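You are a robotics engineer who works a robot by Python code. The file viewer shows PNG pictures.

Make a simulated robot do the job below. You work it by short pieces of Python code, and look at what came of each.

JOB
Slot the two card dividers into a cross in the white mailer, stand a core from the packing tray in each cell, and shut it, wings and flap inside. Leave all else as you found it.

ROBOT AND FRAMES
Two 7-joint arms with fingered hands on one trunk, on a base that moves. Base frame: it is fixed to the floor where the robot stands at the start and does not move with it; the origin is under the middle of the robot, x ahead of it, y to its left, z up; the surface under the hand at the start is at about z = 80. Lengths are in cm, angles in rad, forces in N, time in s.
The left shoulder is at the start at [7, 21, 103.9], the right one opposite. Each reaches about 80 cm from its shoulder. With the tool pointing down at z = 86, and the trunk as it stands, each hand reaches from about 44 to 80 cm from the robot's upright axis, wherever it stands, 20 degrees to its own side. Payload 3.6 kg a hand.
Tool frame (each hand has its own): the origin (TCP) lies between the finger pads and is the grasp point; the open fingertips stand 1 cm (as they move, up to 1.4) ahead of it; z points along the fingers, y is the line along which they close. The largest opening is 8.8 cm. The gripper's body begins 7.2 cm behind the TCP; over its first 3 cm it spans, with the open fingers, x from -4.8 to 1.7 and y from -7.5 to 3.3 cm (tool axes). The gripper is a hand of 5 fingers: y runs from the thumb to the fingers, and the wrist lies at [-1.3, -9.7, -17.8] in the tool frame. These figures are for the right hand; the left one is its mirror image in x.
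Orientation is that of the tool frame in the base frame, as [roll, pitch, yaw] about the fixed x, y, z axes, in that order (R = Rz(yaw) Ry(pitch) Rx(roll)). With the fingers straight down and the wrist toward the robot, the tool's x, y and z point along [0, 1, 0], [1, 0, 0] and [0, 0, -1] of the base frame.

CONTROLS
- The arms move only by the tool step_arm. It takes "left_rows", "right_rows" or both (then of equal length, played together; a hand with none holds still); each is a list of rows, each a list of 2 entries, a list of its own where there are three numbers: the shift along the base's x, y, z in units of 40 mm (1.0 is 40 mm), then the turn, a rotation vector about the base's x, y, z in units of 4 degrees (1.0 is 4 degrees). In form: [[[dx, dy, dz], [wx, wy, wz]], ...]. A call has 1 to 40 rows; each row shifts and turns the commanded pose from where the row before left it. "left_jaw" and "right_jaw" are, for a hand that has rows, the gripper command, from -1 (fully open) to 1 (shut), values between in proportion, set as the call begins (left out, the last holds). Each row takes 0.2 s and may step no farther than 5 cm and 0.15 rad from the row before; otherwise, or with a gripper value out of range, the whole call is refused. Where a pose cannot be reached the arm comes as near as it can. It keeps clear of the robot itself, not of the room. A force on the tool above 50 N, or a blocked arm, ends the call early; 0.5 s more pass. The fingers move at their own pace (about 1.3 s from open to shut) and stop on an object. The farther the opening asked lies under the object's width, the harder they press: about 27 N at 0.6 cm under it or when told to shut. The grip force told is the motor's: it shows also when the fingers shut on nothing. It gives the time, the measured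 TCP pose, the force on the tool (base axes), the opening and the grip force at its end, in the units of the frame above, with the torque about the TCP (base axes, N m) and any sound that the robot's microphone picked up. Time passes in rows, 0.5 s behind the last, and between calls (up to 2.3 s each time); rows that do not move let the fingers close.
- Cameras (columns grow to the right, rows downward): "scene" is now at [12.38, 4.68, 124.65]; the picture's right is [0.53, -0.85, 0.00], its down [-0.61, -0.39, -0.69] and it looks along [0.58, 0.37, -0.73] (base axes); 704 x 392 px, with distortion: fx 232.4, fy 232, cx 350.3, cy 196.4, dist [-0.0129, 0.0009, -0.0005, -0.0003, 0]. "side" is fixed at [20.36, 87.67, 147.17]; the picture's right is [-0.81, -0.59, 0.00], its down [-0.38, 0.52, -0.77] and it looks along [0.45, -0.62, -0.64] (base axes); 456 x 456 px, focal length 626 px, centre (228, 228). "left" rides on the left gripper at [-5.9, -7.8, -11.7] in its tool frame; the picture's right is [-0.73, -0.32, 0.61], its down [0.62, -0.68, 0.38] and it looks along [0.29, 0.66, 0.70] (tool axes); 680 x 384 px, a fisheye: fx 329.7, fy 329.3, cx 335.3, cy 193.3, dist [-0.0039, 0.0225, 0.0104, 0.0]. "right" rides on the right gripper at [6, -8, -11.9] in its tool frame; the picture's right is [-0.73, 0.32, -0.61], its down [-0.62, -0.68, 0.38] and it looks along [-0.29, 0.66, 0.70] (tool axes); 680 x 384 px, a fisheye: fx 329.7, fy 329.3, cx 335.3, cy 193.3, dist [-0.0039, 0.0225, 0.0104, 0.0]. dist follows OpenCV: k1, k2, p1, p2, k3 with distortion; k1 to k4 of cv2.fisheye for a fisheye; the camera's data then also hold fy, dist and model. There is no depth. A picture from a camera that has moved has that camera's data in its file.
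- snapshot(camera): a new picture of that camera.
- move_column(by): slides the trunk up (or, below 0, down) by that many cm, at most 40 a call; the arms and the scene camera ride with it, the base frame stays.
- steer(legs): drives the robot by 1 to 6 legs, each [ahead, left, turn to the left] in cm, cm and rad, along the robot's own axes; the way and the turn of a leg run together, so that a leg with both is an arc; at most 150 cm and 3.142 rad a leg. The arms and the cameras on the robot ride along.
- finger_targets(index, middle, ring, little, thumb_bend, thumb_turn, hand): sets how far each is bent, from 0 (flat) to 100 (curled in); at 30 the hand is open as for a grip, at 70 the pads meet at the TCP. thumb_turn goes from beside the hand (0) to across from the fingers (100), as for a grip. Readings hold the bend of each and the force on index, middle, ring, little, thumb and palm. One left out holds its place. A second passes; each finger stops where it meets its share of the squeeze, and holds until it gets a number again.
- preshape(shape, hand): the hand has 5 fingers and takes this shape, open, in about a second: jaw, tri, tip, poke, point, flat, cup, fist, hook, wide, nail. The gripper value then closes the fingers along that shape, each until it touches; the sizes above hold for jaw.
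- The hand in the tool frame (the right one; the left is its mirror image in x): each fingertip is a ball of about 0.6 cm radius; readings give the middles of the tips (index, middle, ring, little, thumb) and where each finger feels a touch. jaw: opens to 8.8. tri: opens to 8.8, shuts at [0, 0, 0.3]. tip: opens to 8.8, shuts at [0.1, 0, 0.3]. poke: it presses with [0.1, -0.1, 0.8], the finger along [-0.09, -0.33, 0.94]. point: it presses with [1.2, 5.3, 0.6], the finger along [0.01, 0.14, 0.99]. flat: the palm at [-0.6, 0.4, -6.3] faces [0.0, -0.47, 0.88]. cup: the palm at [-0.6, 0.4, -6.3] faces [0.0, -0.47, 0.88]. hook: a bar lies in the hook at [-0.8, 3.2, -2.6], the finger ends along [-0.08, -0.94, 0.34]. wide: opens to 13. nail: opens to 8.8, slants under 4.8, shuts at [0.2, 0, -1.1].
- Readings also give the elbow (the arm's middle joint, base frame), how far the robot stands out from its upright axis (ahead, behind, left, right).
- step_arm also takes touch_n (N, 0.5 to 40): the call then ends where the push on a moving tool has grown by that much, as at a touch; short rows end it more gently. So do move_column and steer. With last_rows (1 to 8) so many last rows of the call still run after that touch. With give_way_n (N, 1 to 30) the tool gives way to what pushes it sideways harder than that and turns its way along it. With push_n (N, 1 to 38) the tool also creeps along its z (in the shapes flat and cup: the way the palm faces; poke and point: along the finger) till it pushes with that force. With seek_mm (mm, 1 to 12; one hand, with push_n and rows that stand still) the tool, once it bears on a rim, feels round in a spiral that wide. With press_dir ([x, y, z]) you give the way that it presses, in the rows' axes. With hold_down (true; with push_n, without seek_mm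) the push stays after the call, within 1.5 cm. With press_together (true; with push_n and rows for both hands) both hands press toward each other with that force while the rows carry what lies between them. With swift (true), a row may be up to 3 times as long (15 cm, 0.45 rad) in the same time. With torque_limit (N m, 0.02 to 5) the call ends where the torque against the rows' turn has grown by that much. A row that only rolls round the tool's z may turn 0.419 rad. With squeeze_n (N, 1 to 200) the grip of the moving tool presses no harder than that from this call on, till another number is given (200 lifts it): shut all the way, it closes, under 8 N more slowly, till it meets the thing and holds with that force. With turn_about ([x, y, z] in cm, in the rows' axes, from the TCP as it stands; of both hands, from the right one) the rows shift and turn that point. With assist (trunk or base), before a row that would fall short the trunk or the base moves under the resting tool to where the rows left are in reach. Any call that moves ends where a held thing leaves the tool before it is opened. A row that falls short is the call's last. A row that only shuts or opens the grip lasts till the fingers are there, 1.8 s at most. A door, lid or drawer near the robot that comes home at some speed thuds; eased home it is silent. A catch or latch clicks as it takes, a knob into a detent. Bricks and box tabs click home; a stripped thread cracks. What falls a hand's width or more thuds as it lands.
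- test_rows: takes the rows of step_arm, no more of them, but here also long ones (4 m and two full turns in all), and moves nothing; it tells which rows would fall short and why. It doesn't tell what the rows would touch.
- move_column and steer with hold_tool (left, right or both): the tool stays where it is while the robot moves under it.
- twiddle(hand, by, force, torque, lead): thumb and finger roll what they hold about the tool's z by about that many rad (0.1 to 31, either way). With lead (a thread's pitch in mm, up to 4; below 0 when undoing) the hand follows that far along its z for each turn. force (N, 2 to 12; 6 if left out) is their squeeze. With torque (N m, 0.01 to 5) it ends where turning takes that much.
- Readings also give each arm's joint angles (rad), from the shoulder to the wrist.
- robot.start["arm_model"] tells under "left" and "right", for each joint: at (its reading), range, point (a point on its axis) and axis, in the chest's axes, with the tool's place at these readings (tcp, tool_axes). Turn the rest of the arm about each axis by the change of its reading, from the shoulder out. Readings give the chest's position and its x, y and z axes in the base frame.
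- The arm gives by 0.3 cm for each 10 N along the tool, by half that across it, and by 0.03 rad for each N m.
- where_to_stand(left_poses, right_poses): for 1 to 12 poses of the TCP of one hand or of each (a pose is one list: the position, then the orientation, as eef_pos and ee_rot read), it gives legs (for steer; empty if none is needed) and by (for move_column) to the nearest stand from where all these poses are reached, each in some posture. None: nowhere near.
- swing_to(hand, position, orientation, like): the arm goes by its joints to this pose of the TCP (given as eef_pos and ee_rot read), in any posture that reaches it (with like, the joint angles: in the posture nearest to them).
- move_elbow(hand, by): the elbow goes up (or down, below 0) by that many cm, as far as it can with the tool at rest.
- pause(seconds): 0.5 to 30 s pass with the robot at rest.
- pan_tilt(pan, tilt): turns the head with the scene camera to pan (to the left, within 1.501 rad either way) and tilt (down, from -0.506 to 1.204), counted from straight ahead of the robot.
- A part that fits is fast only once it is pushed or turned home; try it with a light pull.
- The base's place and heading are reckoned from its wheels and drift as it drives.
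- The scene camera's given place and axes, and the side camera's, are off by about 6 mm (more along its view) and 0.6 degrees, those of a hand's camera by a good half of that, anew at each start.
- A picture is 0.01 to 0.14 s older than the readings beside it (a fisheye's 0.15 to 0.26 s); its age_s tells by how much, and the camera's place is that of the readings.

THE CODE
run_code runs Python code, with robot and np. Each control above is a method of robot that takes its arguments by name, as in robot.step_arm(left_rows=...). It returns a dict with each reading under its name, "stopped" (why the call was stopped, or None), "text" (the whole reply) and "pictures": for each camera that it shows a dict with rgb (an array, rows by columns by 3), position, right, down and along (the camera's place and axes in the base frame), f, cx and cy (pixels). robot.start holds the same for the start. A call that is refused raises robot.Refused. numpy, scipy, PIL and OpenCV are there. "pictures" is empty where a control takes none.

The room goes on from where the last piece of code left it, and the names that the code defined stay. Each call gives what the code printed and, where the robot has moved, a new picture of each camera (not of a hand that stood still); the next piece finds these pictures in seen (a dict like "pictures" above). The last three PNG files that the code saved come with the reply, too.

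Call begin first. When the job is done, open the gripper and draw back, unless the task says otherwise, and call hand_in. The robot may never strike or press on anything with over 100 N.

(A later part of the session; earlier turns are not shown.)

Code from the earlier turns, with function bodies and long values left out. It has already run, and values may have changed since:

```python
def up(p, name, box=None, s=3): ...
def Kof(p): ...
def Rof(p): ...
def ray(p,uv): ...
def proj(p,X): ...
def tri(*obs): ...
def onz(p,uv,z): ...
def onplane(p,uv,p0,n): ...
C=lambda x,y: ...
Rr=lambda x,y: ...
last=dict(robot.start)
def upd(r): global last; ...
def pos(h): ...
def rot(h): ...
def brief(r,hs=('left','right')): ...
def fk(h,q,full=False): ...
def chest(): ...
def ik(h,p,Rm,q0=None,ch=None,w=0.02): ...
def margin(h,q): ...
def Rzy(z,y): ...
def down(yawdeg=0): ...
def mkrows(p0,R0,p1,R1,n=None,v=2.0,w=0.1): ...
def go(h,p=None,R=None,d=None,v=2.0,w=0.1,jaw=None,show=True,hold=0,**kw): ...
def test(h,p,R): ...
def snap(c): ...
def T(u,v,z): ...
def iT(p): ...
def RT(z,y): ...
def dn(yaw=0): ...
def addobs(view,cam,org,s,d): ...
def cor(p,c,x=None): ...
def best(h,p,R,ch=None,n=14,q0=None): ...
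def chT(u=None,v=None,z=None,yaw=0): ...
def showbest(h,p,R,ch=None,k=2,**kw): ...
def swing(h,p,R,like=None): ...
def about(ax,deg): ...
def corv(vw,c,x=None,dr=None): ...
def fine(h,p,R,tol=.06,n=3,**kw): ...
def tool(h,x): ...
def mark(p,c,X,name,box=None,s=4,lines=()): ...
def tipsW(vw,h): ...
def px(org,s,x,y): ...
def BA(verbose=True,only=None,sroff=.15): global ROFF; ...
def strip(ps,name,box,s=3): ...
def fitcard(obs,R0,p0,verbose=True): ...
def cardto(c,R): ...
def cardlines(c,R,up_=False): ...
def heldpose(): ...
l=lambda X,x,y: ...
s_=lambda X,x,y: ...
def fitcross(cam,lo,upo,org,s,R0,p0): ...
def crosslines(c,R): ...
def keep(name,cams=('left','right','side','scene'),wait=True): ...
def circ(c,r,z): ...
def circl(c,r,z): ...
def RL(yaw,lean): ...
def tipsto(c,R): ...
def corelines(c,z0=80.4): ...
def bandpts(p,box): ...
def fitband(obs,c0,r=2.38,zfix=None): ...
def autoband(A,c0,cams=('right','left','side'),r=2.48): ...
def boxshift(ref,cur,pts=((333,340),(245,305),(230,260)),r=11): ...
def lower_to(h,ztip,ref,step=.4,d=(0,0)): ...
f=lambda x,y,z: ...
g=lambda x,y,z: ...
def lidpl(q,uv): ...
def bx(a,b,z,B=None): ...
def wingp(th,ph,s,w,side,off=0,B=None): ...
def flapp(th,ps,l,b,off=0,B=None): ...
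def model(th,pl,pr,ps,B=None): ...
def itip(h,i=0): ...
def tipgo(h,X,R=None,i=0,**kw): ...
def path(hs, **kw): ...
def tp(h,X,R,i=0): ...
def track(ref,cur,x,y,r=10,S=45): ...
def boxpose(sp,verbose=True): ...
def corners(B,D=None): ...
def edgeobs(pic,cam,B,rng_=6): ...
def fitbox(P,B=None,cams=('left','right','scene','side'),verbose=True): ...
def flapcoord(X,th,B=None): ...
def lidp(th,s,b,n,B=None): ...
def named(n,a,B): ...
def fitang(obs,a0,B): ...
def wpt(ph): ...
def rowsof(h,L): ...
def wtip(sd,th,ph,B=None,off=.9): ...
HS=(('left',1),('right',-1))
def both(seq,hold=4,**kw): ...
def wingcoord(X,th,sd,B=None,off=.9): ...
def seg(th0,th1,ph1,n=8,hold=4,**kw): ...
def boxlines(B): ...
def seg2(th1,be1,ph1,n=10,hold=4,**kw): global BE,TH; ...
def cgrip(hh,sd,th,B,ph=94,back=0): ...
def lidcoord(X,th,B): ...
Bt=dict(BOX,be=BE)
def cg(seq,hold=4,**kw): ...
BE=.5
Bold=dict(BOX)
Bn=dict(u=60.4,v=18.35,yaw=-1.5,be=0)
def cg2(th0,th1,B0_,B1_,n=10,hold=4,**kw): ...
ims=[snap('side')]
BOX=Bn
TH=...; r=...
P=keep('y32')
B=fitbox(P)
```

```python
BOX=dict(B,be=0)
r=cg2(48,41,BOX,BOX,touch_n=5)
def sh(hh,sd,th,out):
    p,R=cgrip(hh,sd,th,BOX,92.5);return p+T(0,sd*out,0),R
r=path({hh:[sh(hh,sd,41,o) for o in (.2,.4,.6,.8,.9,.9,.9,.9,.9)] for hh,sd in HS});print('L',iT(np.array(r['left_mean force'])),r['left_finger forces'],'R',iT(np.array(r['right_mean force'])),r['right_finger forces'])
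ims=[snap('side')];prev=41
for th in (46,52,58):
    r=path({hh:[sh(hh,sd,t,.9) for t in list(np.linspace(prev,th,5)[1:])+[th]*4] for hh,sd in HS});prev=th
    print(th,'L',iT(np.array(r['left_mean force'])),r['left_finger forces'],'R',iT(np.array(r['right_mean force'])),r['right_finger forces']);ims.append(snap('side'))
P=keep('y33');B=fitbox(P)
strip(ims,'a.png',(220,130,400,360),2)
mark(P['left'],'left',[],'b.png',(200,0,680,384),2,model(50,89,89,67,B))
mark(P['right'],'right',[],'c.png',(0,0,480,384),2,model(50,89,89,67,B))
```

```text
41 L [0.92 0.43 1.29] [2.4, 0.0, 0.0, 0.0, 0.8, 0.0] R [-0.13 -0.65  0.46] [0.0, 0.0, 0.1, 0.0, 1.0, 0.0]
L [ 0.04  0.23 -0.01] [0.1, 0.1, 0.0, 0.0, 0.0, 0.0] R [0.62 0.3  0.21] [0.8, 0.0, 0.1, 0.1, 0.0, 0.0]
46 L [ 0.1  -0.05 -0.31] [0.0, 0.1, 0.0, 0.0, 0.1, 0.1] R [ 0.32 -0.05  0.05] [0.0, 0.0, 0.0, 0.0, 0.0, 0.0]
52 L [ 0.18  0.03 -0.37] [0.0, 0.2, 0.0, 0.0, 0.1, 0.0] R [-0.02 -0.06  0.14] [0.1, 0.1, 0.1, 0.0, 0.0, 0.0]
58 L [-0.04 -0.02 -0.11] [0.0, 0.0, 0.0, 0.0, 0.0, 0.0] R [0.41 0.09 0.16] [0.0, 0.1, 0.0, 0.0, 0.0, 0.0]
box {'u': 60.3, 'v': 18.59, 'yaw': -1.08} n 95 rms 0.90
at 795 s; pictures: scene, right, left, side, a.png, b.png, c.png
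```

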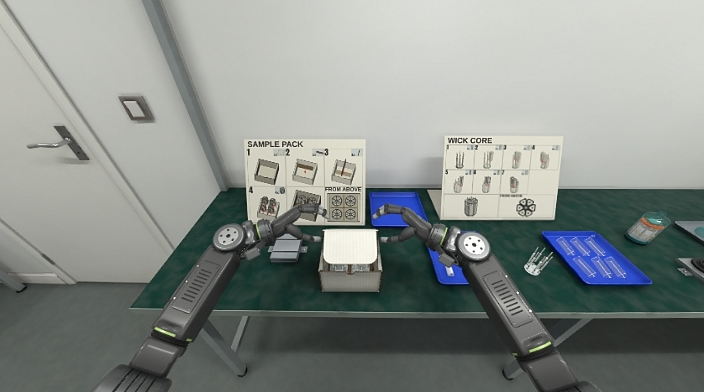

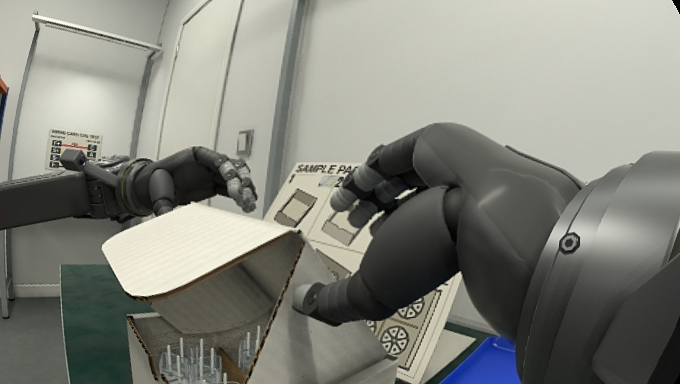

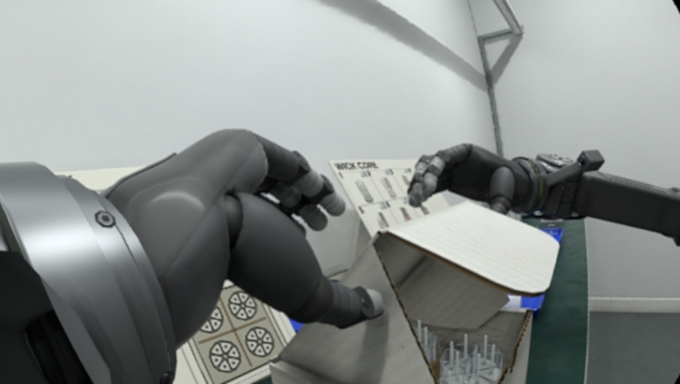

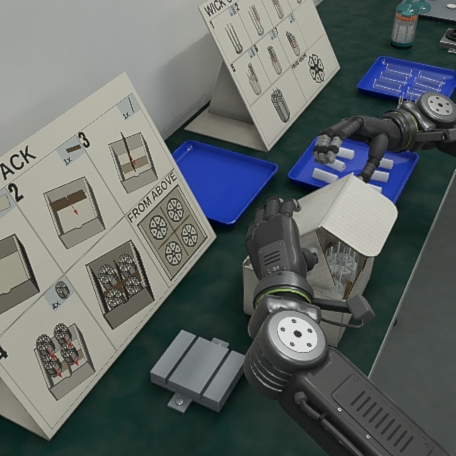

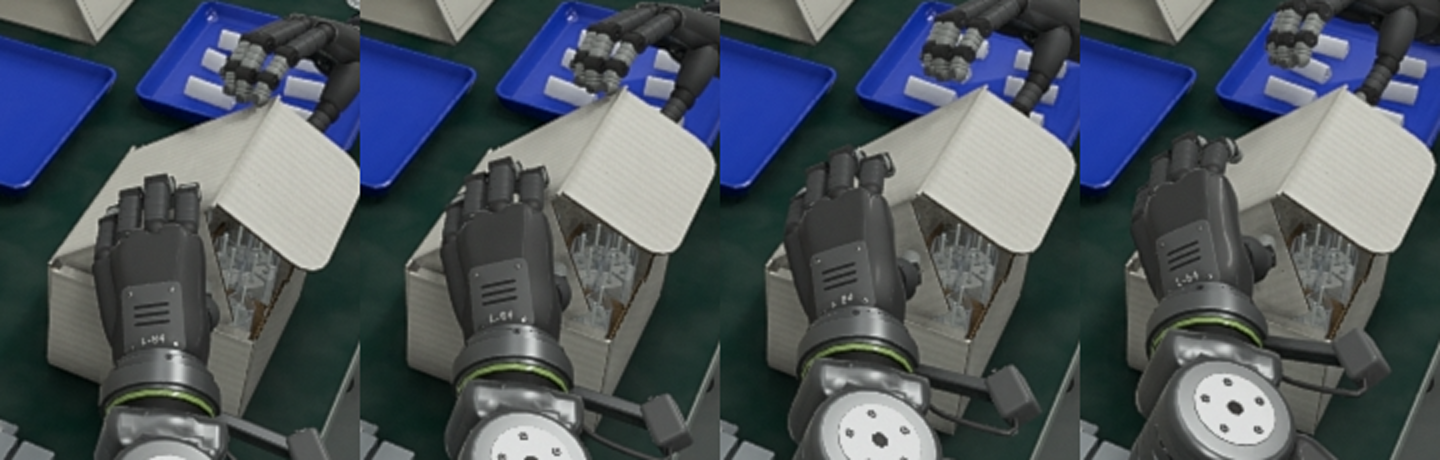

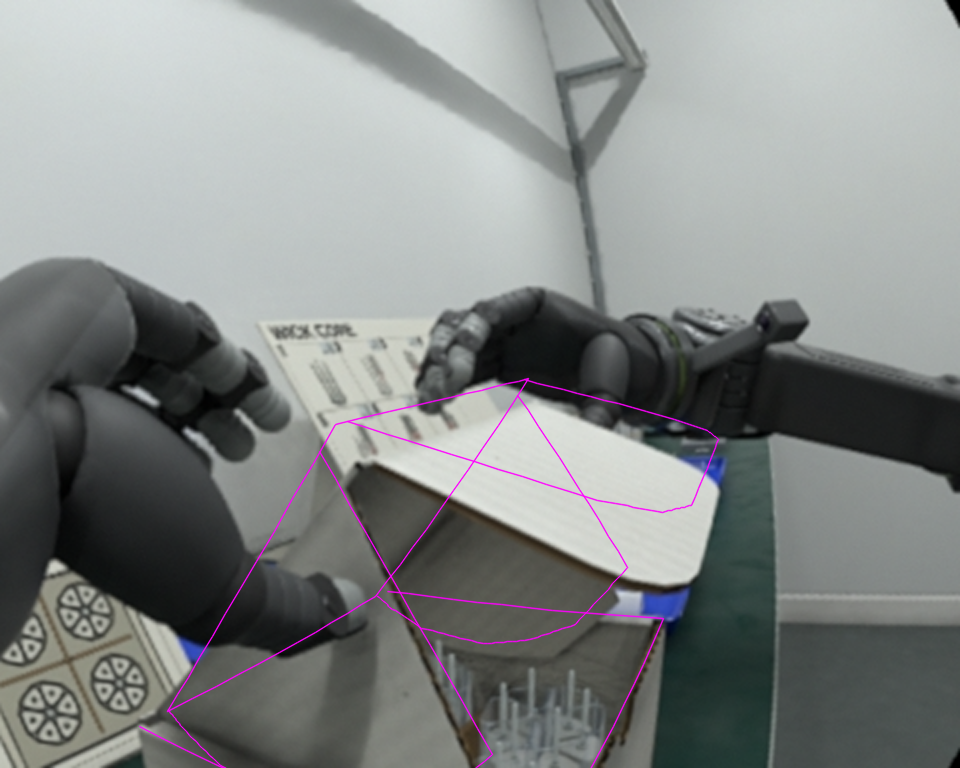

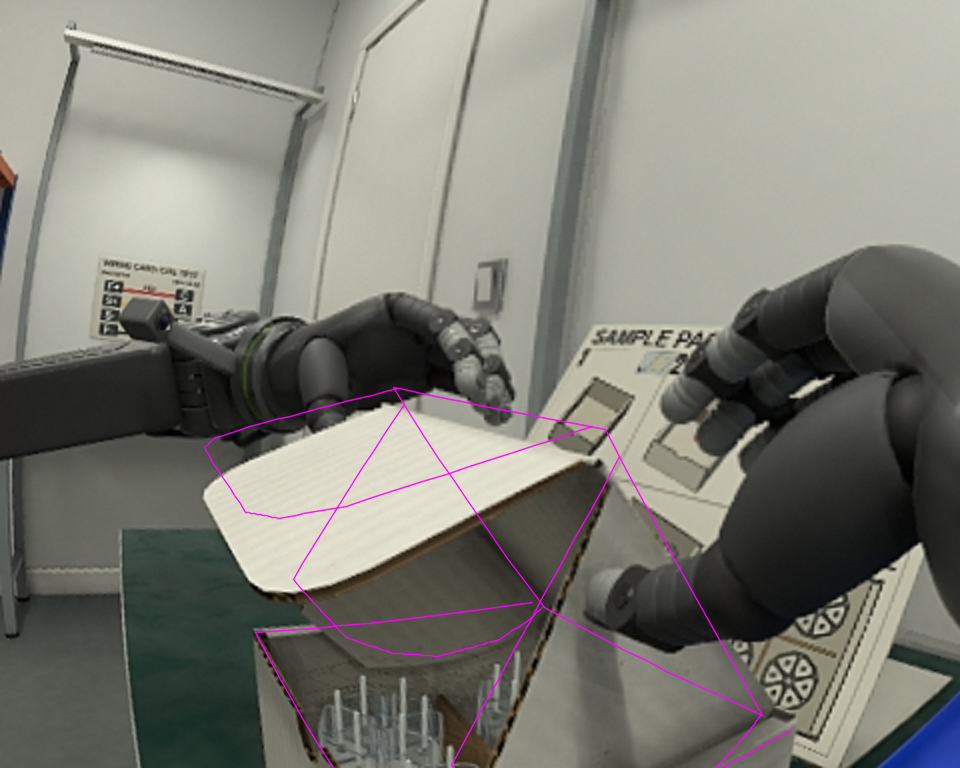

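```python
r=path({hh:[(pos(hh)+T(0,sd*8*t,5*t),rot(hh)) for t in np.linspace(0,1,9)[1:]] for hh,sd in HS})
go('left',T(54,34,104),dn(-60),v=1.5,w=.08,show=False)
go('right',T(48,5,105),dn(20),v=1.5,w=.08,show=False)
print(last['left_joint angles'],last['right_joint angles'])
P=keep('y34');B=fitbox(P);boxpose(P['side'])
mark(P['left'],'left',[],'a.png',(200,0,680,384),2,model(45,89,89,68,dict(B,be=1)))
mark(P['right'],'right',[],'b.png',(0,0,480,384),2,model(45,89,89,68,dict(B,be=1)))
mark(P['side'],'side',[],'c.png',(200,130,420,360),4,model(45,89,89,68,dict(B,be=1)))
```

```text
[1.363, 0.798, -1.115, 1.587, 1.614, -1.258, -0.316] [1.401, 0.862, -1.168, 2.07, 1.133, -1.419, 0.808]
box {'u': 60.45, 'v': 18.77, 'yaw': 0.04} n 189 rms 1.41
box {'u': 60.47, 'v': 18.58, 'yaw': 0.37} score [0.82 1.  ] len -0.15
at 804 s; pictures: scene, right, left, side, a.png, b.png, c.png
```

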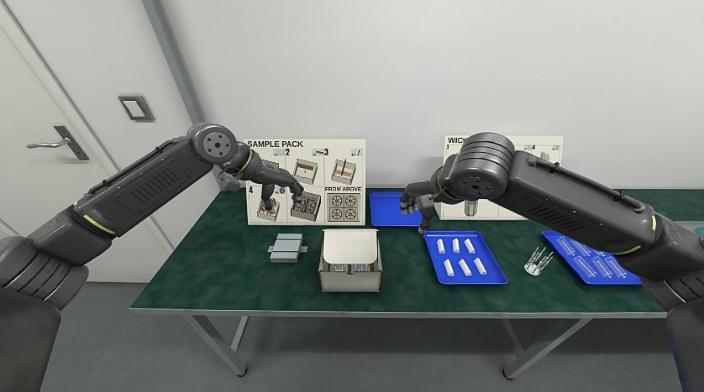

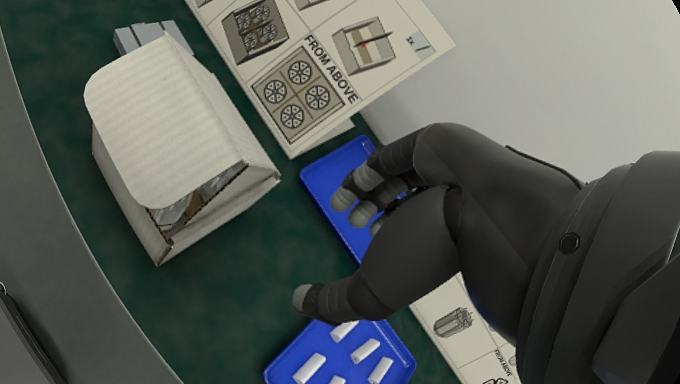

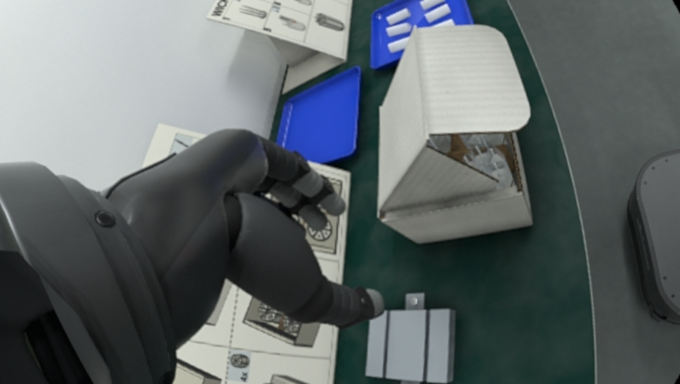

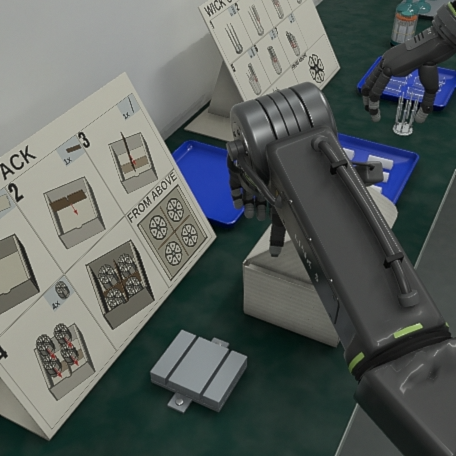

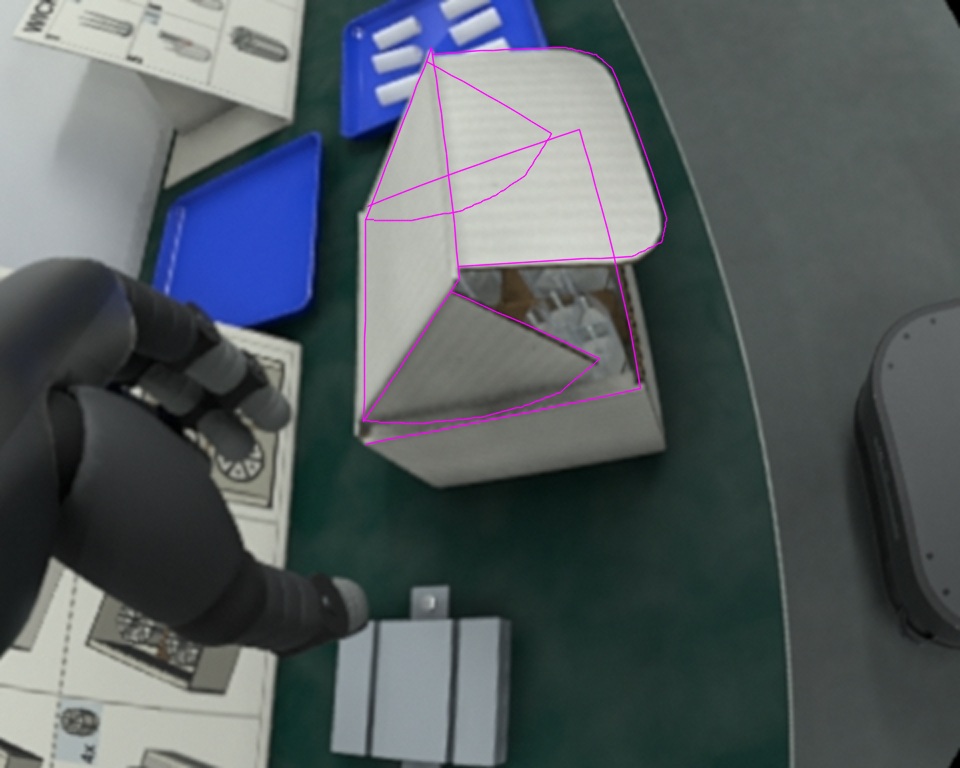

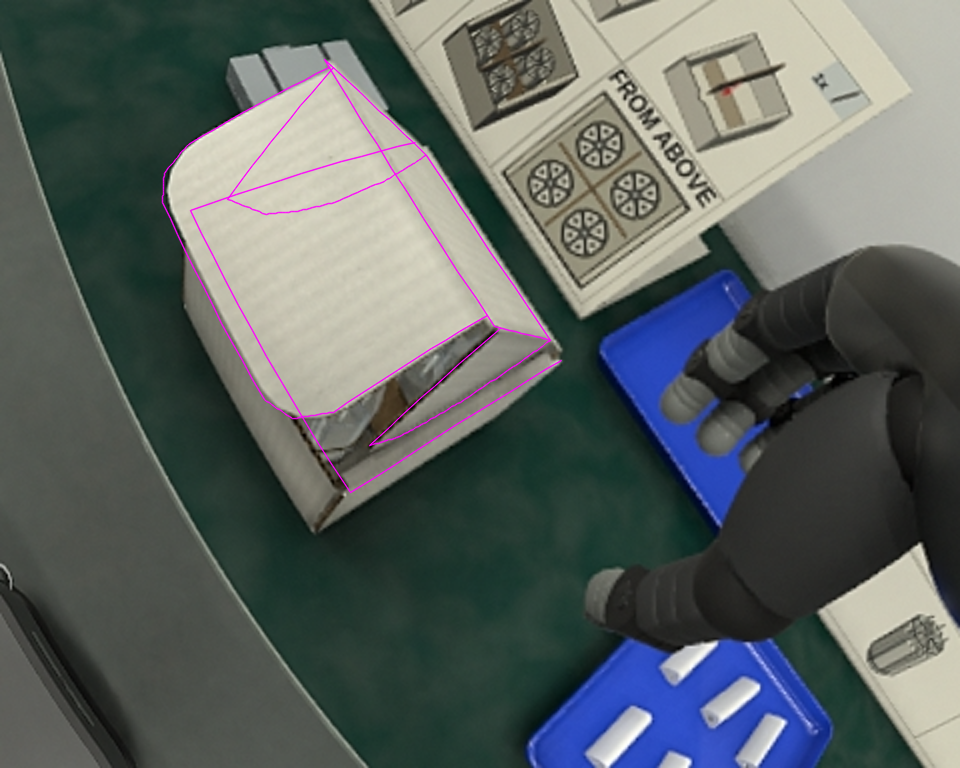

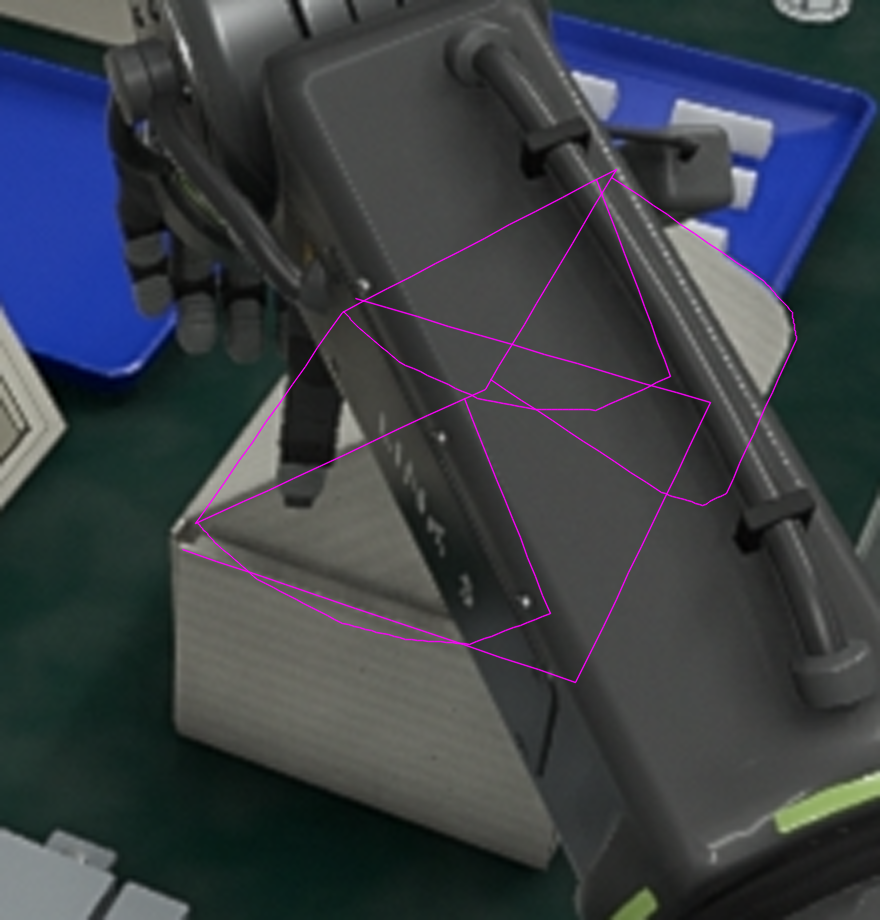

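```python
from scipy.optimize import brentq
BOX=dict(u=60.42,v=18.65,yaw=-.1,be=1)
r=upd(robot.move_elbow(hand='right',by=12));print(r['right_joint angles'])
go('left',jaw=1,hold=8,squeeze_n=10,show=False)
for i in range(2): upd(robot.finger_targets(hand='right',index=41,middle=39,ring=32,little=25,thumb_bend=39,thumb_turn=100))
upd(robot.pause(seconds=1));print(last['right_fingertips'],last['left_fingertips'])
FR_=np.array(last['right_fingertips'])
def tuck(th,ps,l=5.6,yaw=18,lift=0,B=None,offt=.8):
    B=B or BOX;Xt=flapp(th,ps,l,0,offt,B);ax=bx(0,1,0,B)-bx(0,0,0,B)
    Rf=lambda pit:about(ax,-pit)*dn(yaw+B['yaw'])
    f=lambda pit:max(lidcoord(Xt+Rf(pit).apply(FR_[i]-FR_[4]),th,B)[2] for i in range(3))+.7+lift
    pit=brentq(f,-15,70);R=Rf(pit);return Xt-R.apply(FR_[4]),R,pit
for x in((45,68),(43,90),(40,108),(37,112),(28,109)):
    p,R,pit=tuck(*x);print(x,'pitch %.0f'%pit,[lidcoord(p+R.apply(t),x[0],BOX).round(1) for t in FR_[:4]],'thumb',iT(p+R.apply(FR_[4])),'tip',iT(flapp(*x,8,0)))
    showbest('right',p,R,k=1,n=1,q0=np.array(last['right_joint angles']))
Rb=dn(-80);pb=tp('left',bx(1.1,1,-1.2),Rb)[0];showbest('left',pb,Rb,k=1,n=1,q0=np.array(last['left_joint angles']))
print([iT(pb+Rb.apply(t)) for t in last['left_fingertips']],iT(pb+Rb.apply([-5.9,-7.8,-11.7])))
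```

```text
[2.08, 0.86, -1.984, 2.073, 1.321, -0.981, 0.976]
[[0.43, 3.78, 0.35], [-0.93, 3.99, 0.35], [-2.33, 4.79, 0.0], [-3.66, 4.77, -1.54], [-0.02, -4.06, 0.3]] [[-0.54, 0.24, 0.26], [0.97, 0.16, 0.29], [2.29, 0.19, -0.05], [3.61, 0.36, -0.99], [0.1, -0.15, 0.05]]
(45, 68) pitch 5 [array([11.4,  2.9, -0.7]), array([11. ,  1.6, -1.2]), array([10.5,  0.5, -2.3]), array([11.5, -0.7, -3.6])] thumb [45.71 18.68 97.3 ] tip [43.81 18.68 95.63]
   m 0.47 [ 1.96  0.31 -2.09  1.9   0.98 -0.95  1.57] elbow [ 32.54  -9.81 127.48]
(43, 90) pitch 17 [array([10.4,  2.9, -0.7]), array([10.1,  1.6, -1.2]), array([ 9.8,  0.5, -2.4]), array([10.9, -0.7, -3.6])] thumb [46.45 18.67 94.87] tip [45.4  18.68 92.57]
   m 0.35 [ 1.92  0.28 -2.16  1.98  0.62 -1.06  1.82] elbow [ 33.21  -8.99 126.02]
(40, 108) pitch 19 [array([ 8.6,  2.9, -0.7]), array([ 8.2,  1.6, -1.2]), array([ 7.9,  0.5, -2.4]), array([ 9.1, -0.7, -3.6])] thumb [47.55 18.67 93.01] tip [47.39 18.67 90.48]
   m 0.32 [ 1.84  0.28 -2.16  1.94  0.51 -1.09  1.83] elbow [ 33.8   -8.97 123.75]
(37, 112) pitch 21 [array([ 8. ,  2.9, -0.7]), array([ 7.7,  1.6, -1.2]), array([ 7.4,  0.5, -2.4]), array([ 8.5, -0.7, -3.6])] thumb [47.73 18.67 92.15] tip [47.89 18.67 89.63]
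   m 0.29 [ 1.8   0.28 -2.16  1.94  0.45 -1.12  1.85] elbow [ 34.01  -8.92 122.73]
(28, 109) pitch 31 [array([ 8.4,  2.9, -0.7]), array([ 8.1,  1.6, -1.2]), array([ 7.8,  0.5, -2.4]), array([ 8.9, -0.7, -3.6])] thumb [47.17 18.67 90.19] tip [47.58 18.67 87.69]
   m 0.08 [ 1.65  0.3  -2.14  1.99  0.16 -1.33  1.87] elbow [ 34.39  -9.36 118.09]
   m 0.41 [ 1.45  0.09 -1.85  0.54  2.38 -1.   -1.21] elbow [ 34.76  39.3  112.84]
[array([61.52, 19.65, 88.  ]), array([62.99, 19.99, 87.97]), array([64.3 , 20.19, 88.31]), array([65.63, 20.25, 89.25]), array([62.08, 20.14, 88.21])] [54.85 26.64 99.96]
at 812 s; pictures: scene, right, left, side
```

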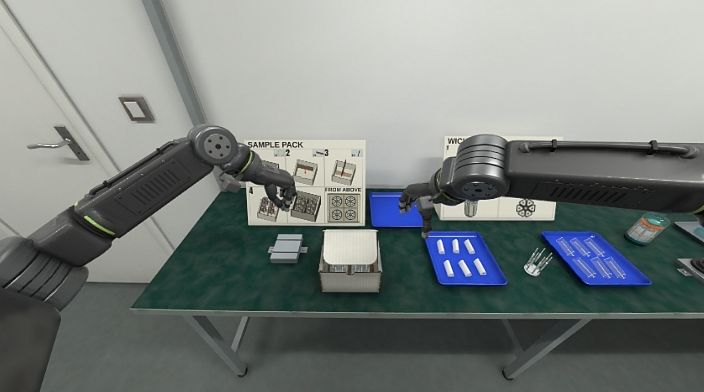

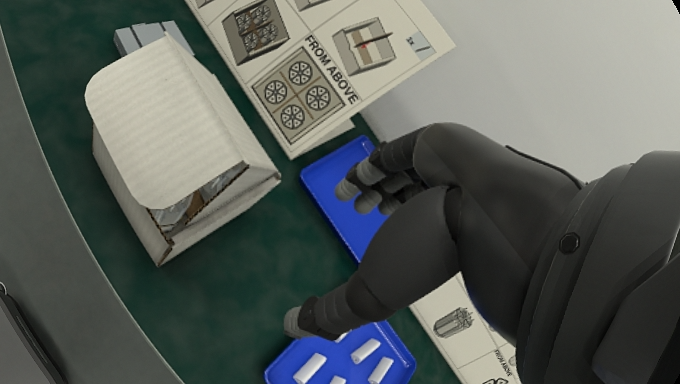

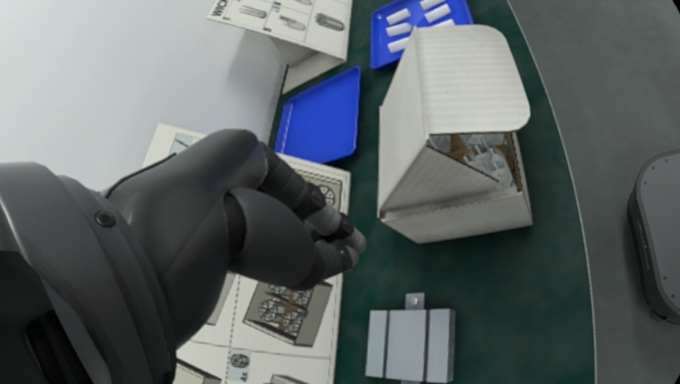

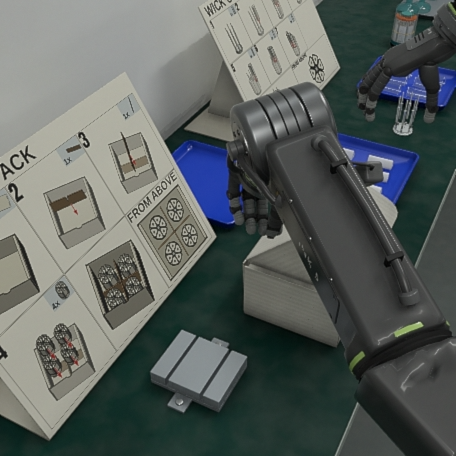

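```python
def tuck(th,ps,l=5.6,yaw=33,lift=0,B=None,offt=.8,b=-1.8):
    B=B or BOX;Xt=flapp(th,ps,l,b,offt,B);ax=bx(0,1,0,B)-bx(0,0,0,B)
    Rf=lambda pit:about(ax,-pit)*dn(yaw+B['yaw'])
    f=lambda pit:max(lidcoord(Xt+Rf(pit).apply(FR_[i]-FR_[4]),th,B)[2] for i in range(3))+.7+lift
    pit=brentq(f,-15,70);R=Rf(pit);return Xt-R.apply(FR_[4]),R,pit
for x in((45,68),(43,90),(40,108),(37,112),(30,109)):
    p,R,pit=tuck(*x);print(x,'pitch %.0f'%pit,[lidcoord(p+R.apply(t),x[0],BOX).round(1) for t in FR_[:4]],'thumb',iT(p+R.apply(FR_[4])))
    showbest('right',p,R,k=2,n=5,q0=np.array(last['right_joint angles']))
Rb=RT((.05,-.34,-.94),(.1,-.94,.34));pb=tp('left',bx(1.1,1,-1.2),Rb)[0];showbest('left',pb,Rb,k=1,n=1,q0=np.array(last['left_joint angles']))
print([iT(pb+Rb.apply(t)) for t in last['left_fingertips']],iT(pb+Rb.apply([-5.9,-7.8,-11.7])))
```

```text
(45, 68) pitch 18 [array([13.2,  2.8, -0.7]), array([12.8,  1.8, -1.5]), array([12.4,  1.1, -2.9]), array([13.4, -0. , -4.3])] thumb [45.7  16.88 97.3 ]
   m 0.46 [ 1.91  0.44 -2.08  2.06  0.63 -0.93  1.47] elbow [ 32.   -13.39 125.67]
Traceback (most recent call last):
  File "code139", line 7, in <module>
    p,R,pit=tuck(*x);print(x,'pitch %.0f'%pit,[lidcoord(p+R.apply(t),x[0],BOX).round(1) for t in FR_[:4]],'thumb',iT(p+R.apply(FR_[4])))
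            ~~~~^^^^
  File "code139", line 5, in tuck
    pit=brentq(f,-15,70);R=Rf(pit);return Xt-R.apply(FR_[4]),R,pit
ValueError: f(a) and f(b) must have different signs
at 812 s; pictures: none, as the robot has not moved
```

```python
for i in range(2): upd(robot.finger_targets(hand='right',index=36,middle=36,ring=32,little=25,thumb_bend=30,thumb_turn=100))
upd(robot.pause(seconds=1));FR_=np.array(last['right_fingertips']);print(FR_)
for x in((45,68),(43,90),(40,108),(37,112),(30,109)):
    p,R,pit=tuck(*x);print(x,'pitch %.0f'%pit,[lidcoord(p+R.apply(t),x[0],BOX).round(1) for t in FR_[:4]],'thumb',iT(p+R.apply(FR_[4])))
    showbest('right',p,R,k=2,n=4,q0=np.array(last['right_joint angles']))
Rb=RT((.05,-.34,-.94),(.1,-.94,.34));pb=tp('left',bx(1.1,1,-1.2),Rb)[0];showbest('left',pb,Rb,k=1,n=1,q0=np.array(last['left_joint angles']))
print([iT(pb+Rb.apply(t)) for t in last['left_fingertips']],iT(pb+Rb.apply([-5.9,-7.8,-11.7])))
```

```text
[[ 0.51  4.35  0.46]
 [-0.85  4.32  0.3 ]
 [-2.33  4.79  0.  ]
 [-3.66  4.77 -1.54]
 [ 0.03 -5.01  0.12]]
(45, 68) pitch 5 [array([11. ,  3.7, -0.7]), array([10.7,  2.5, -1.4]), array([10.1,  1.6, -2.5]), array([10.8,  0.4, -4. ])] thumb [45.7  16.88 97.3 ]
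   m 0.50 [ 1.77  0.46 -1.88  1.88  0.99 -0.91  1.1 ] elbow [ 32.65 -13.87 122.09]
(43, 90) pitch 16 [array([ 9.9,  3.7, -0.7]), array([ 9.6,  2.5, -1.4]), array([ 9.3,  1.6, -2.6]), array([10.2,  0.4, -4. ])] thumb [46.44 16.87 94.87]
   m 0.50 [ 1.79  0.43 -2.01  1.95  0.63 -0.91  1.38] elbow [ 32.85 -13.24 122.32]
   m 0.35 [ 1.79  0.43 -2.02  1.95 -2.51  0.91 -1.76] elbow [ 32.85 -13.16 122.49]
(40, 108) pitch 18 [array([ 8. ,  3.7, -0.7]), array([ 7.8,  2.5, -1.4]), array([ 7.4,  1.6, -2.6]), array([ 8.4,  0.4, -4. ])] thumb [47.55 16.87 93.01]
   m 0.50 [ 1.74  0.42 -2.03  1.92  0.52 -0.91  1.42] elbow [ 33.19 -12.91 120.8 ]
   m 0.06 [ 0.69  0.26 -0.82  1.92  0.26 -1.35  0.35] elbow [25.02 -8.61 95.33]
(37, 112) pitch 20 [array([ 7.5,  3.7, -0.7]), array([ 7.3,  2.5, -1.4]), array([ 6.9,  1.6, -2.6]), array([ 7.8,  0.4, -4. ])] thumb [47.73 16.87 92.15]
   m 0.49 [ 1.73  0.41 -2.07  1.92  0.44 -0.92  1.48] elbow [ 33.33 -12.53 120.67]
(30, 109) pitch 28 [array([ 7.9,  3.7, -0.7]), array([ 7.7,  2.5, -1.4]), array([ 7.3,  1.6, -2.6]), array([ 8.2,  0.4, -4. ])] thumb [47.2  16.87 90.65]
   m 0.36 [ 1.66  0.4  -2.09  1.98  0.2  -1.06  1.58] elbow [ 33.5  -12.51 118.62]
   m 0.23 [ 0.81  0.44 -1.13  1.99  0.09 -1.18  0.67] elbow [ 25.95 -13.42  98.22]
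   m 0.34 [ 1.27  0.17 -1.43  0.49  2.39 -1.08 -1.54] elbow [ 33.73  41.6  108.64]
[array([61.52, 19.65, 88.  ]), array([63.02, 19.88, 87.96]), array([64.31, 20.11, 88.31]), array([65.6 , 20.42, 89.27]), array([62.11, 20.15, 88.07])] [54.8  30.63 96.4 ]
at 815 s; pictures: scene, right, side
```

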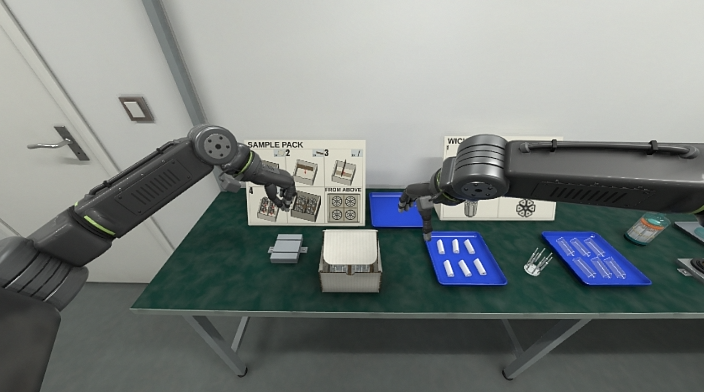

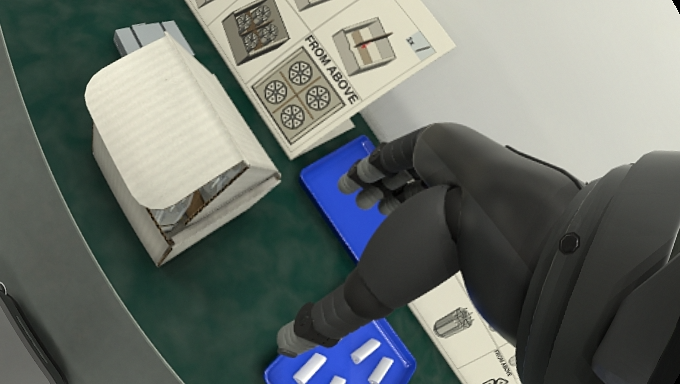

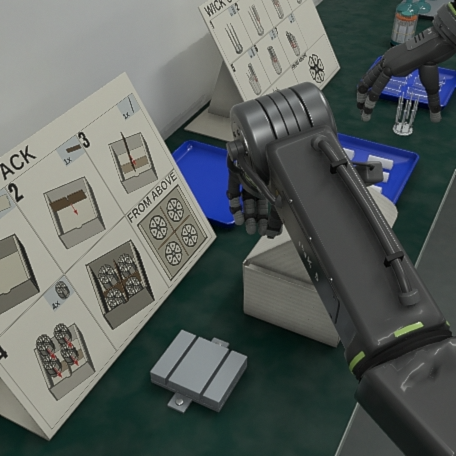

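```python
pb=tp('left',bx(1.9,0.3,-1.3),Rb)[0]
go('left',pb+T(1.5,5,9),Rb,v=1.5,w=.08,show=False)
r=go('left',pb+T(.6,0,0),Rb,v=.8,touch_n=4,show=False);print(r['stopped'],iT(itip('left')),last['left_joint angles'])
p,R,_=tuck(45,68,b=-2.2)
go('right',p+T(-.5,0,7),R,v=1.5,w=.08,show=False)
r=go('right',p+T(0,0,1.5),R,v=.8,touch_n=4,show=False);print(r['stopped'],iT(itip('right')),iT(itip('right',4)),last['right_joint angles'])
t=robot.test_rows(right_rows=rowsof('right',[tuck(*x,b=-2.2)[:2] for x in((45,68),(44,80),(43,90),(40,108),(37,112),(30,109))]));print(t['text'])
P=keep('y35');B=fitbox(P)
mark(P['left'],'left',[itip('left')],'a.png',(200,0,680,384),2,model(45,89,89,68))
mark(P['right'],'right',[],'b.png',(0,0,480,384),2,model(45,89,89,68))
up(P['side'],'c.png',(180,100,440,380),4)
```

```text
None [62.79 19.62 89.26] [1.257, 0.016, -0.871, 0.234, 1.848, -1.243, -1.569]
None [53.33 21.75 99.17] [45.72 16.29 98.82] [1.897, 0.459, -1.974, 1.902, 1.058, -0.848, 1.141]
every row is in reach
right fingertips at the last pose, as now bent (base frame): [[49.4, 31.0, 94.0], [50.2, 30.0, 94.5], [51.3, 29.3, 95.3], [51.4, 28.0, 96.9], [43.7, 24.4, 90.8]]
box {'u': 60.42, 'v': 18.91, 'yaw': 0.45} n 91 rms 1.09
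at 828 s; pictures: scene, right, left, side, a.png, b.png, c.png
```

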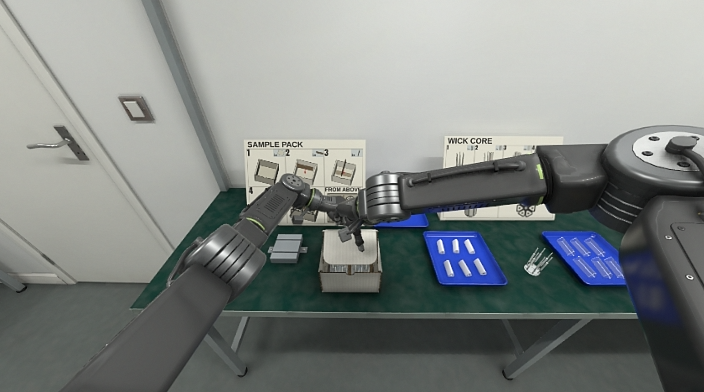

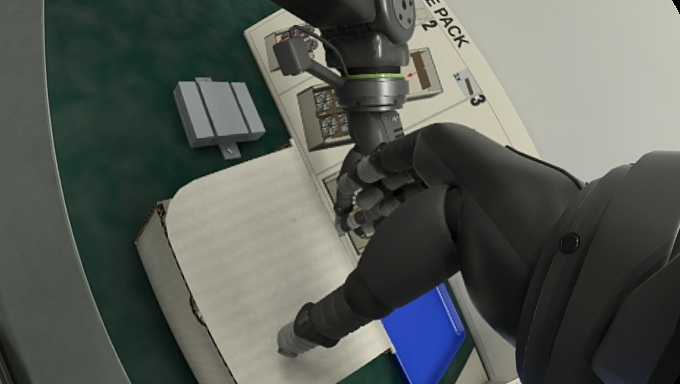

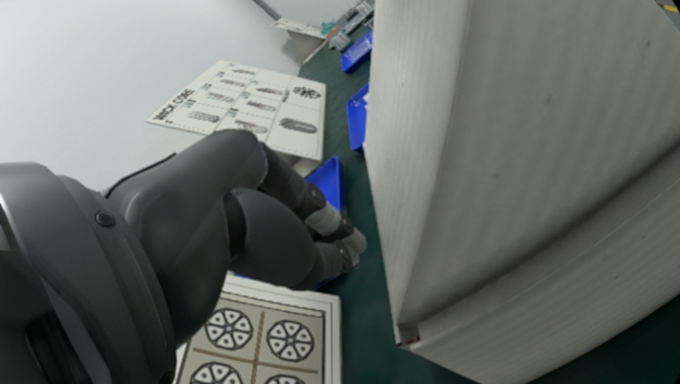

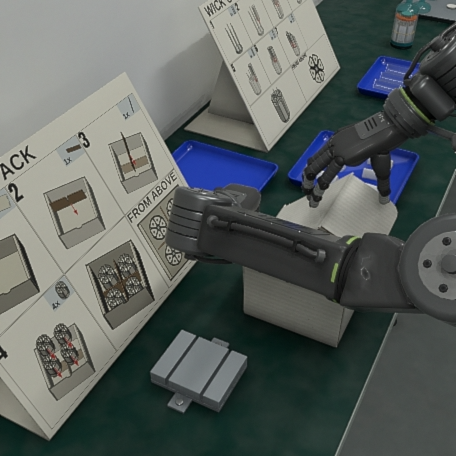

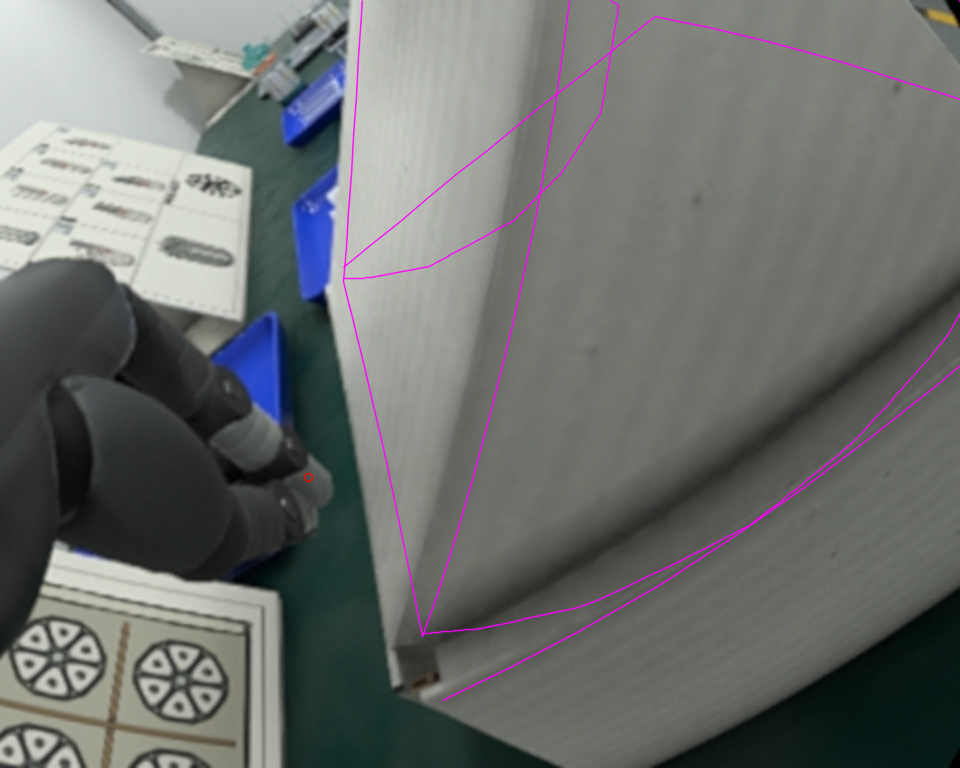

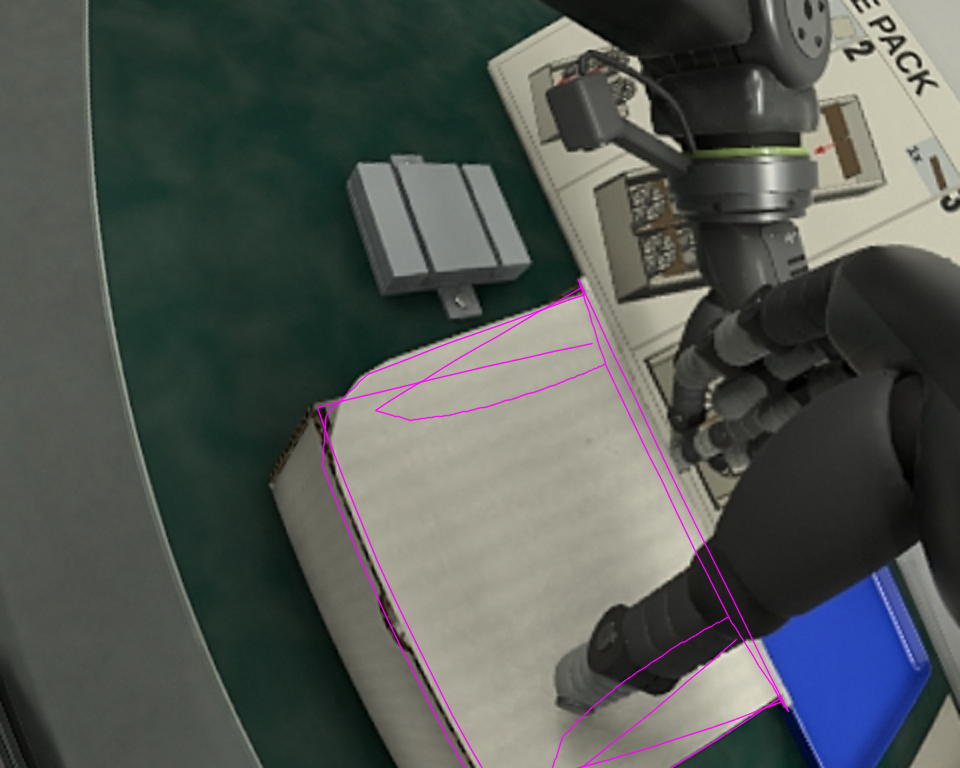

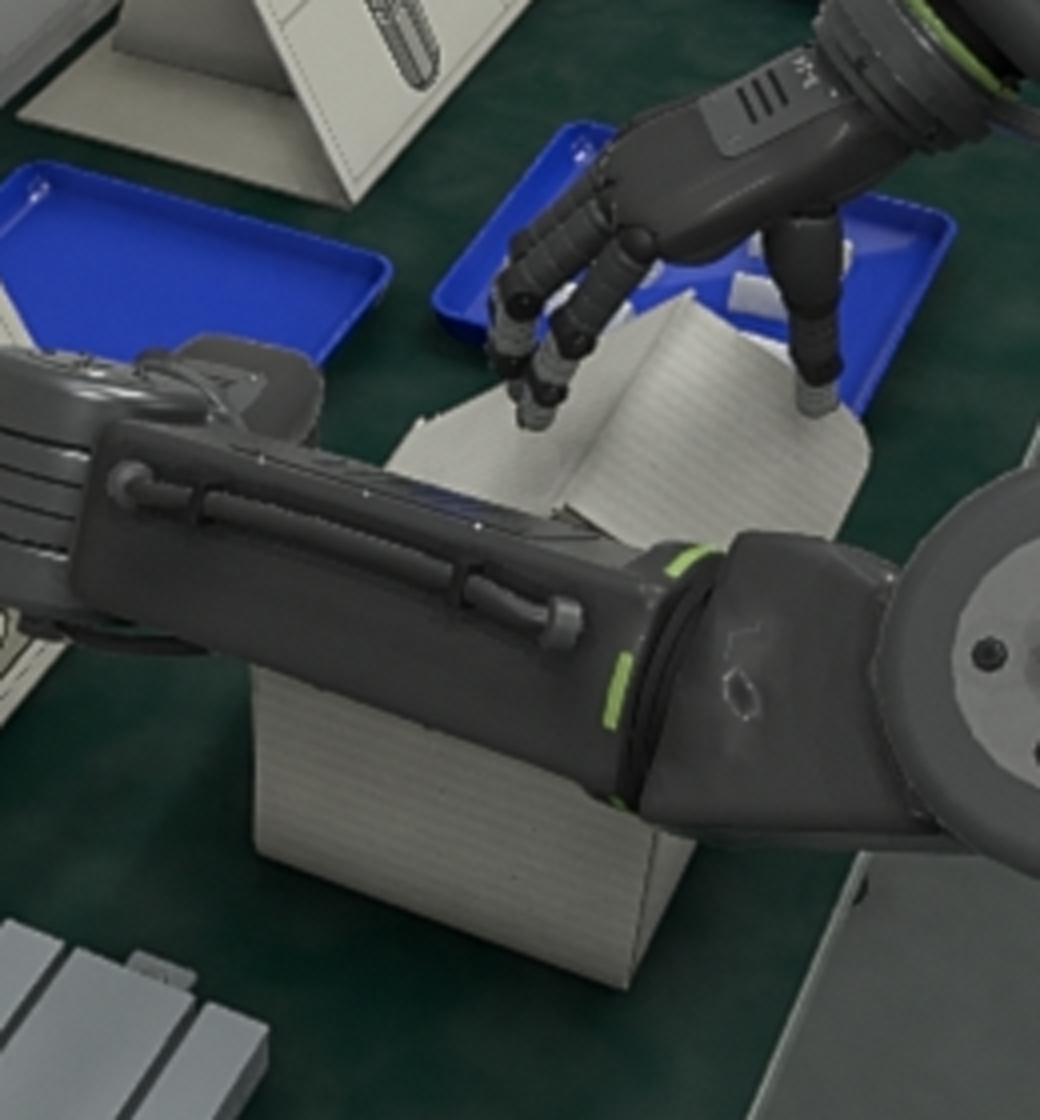

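```python
for a_ in (1.6,1.3,1.1):
    r=tipgo('left',bx(a_,1.0,-1.1),Rb,v=.3,show=False,hold=4,touch_n=4)
    print(r['stopped'],iT(itip('left')),r['left_finger forces'],r.get('left_mean force'),last['left_joint angles'])
    if max(r['left_finger forces'])>.35: break
P=keep('y36');B=fitbox(P);boxpose(P['side'])
mark(P['left'],'left',[itip('left')],'a.png',(200,0,680,384),2,model(45,89,89,68))
```

```text
None [62.13 19.58 88.  ] [0.1, 0.0, 0.0, 0.0, 0.0, 0.0] [-0.21, 0.07, -0.18] [1.175, 0.099, -0.904, 0.445, 1.85, -1.196, -1.48]
None [61.43 19.84 88.06] [0.5, 0.0, 0.1, 0.1, 0.0, 0.0] [0.94, 0.23, 0.15] [1.143, 0.148, -0.911, 0.564, 1.838, -1.185, -1.421]
box {'u': 59.87, 'v': 18.79, 'yaw': 0.12} n 93 rms 0.66
box {'u': 61.3, 'v': 18.74, 'yaw': -0.05} score [0.73 1.  ] len -3.06
at 833 s; pictures: scene, left, side, a.png
```

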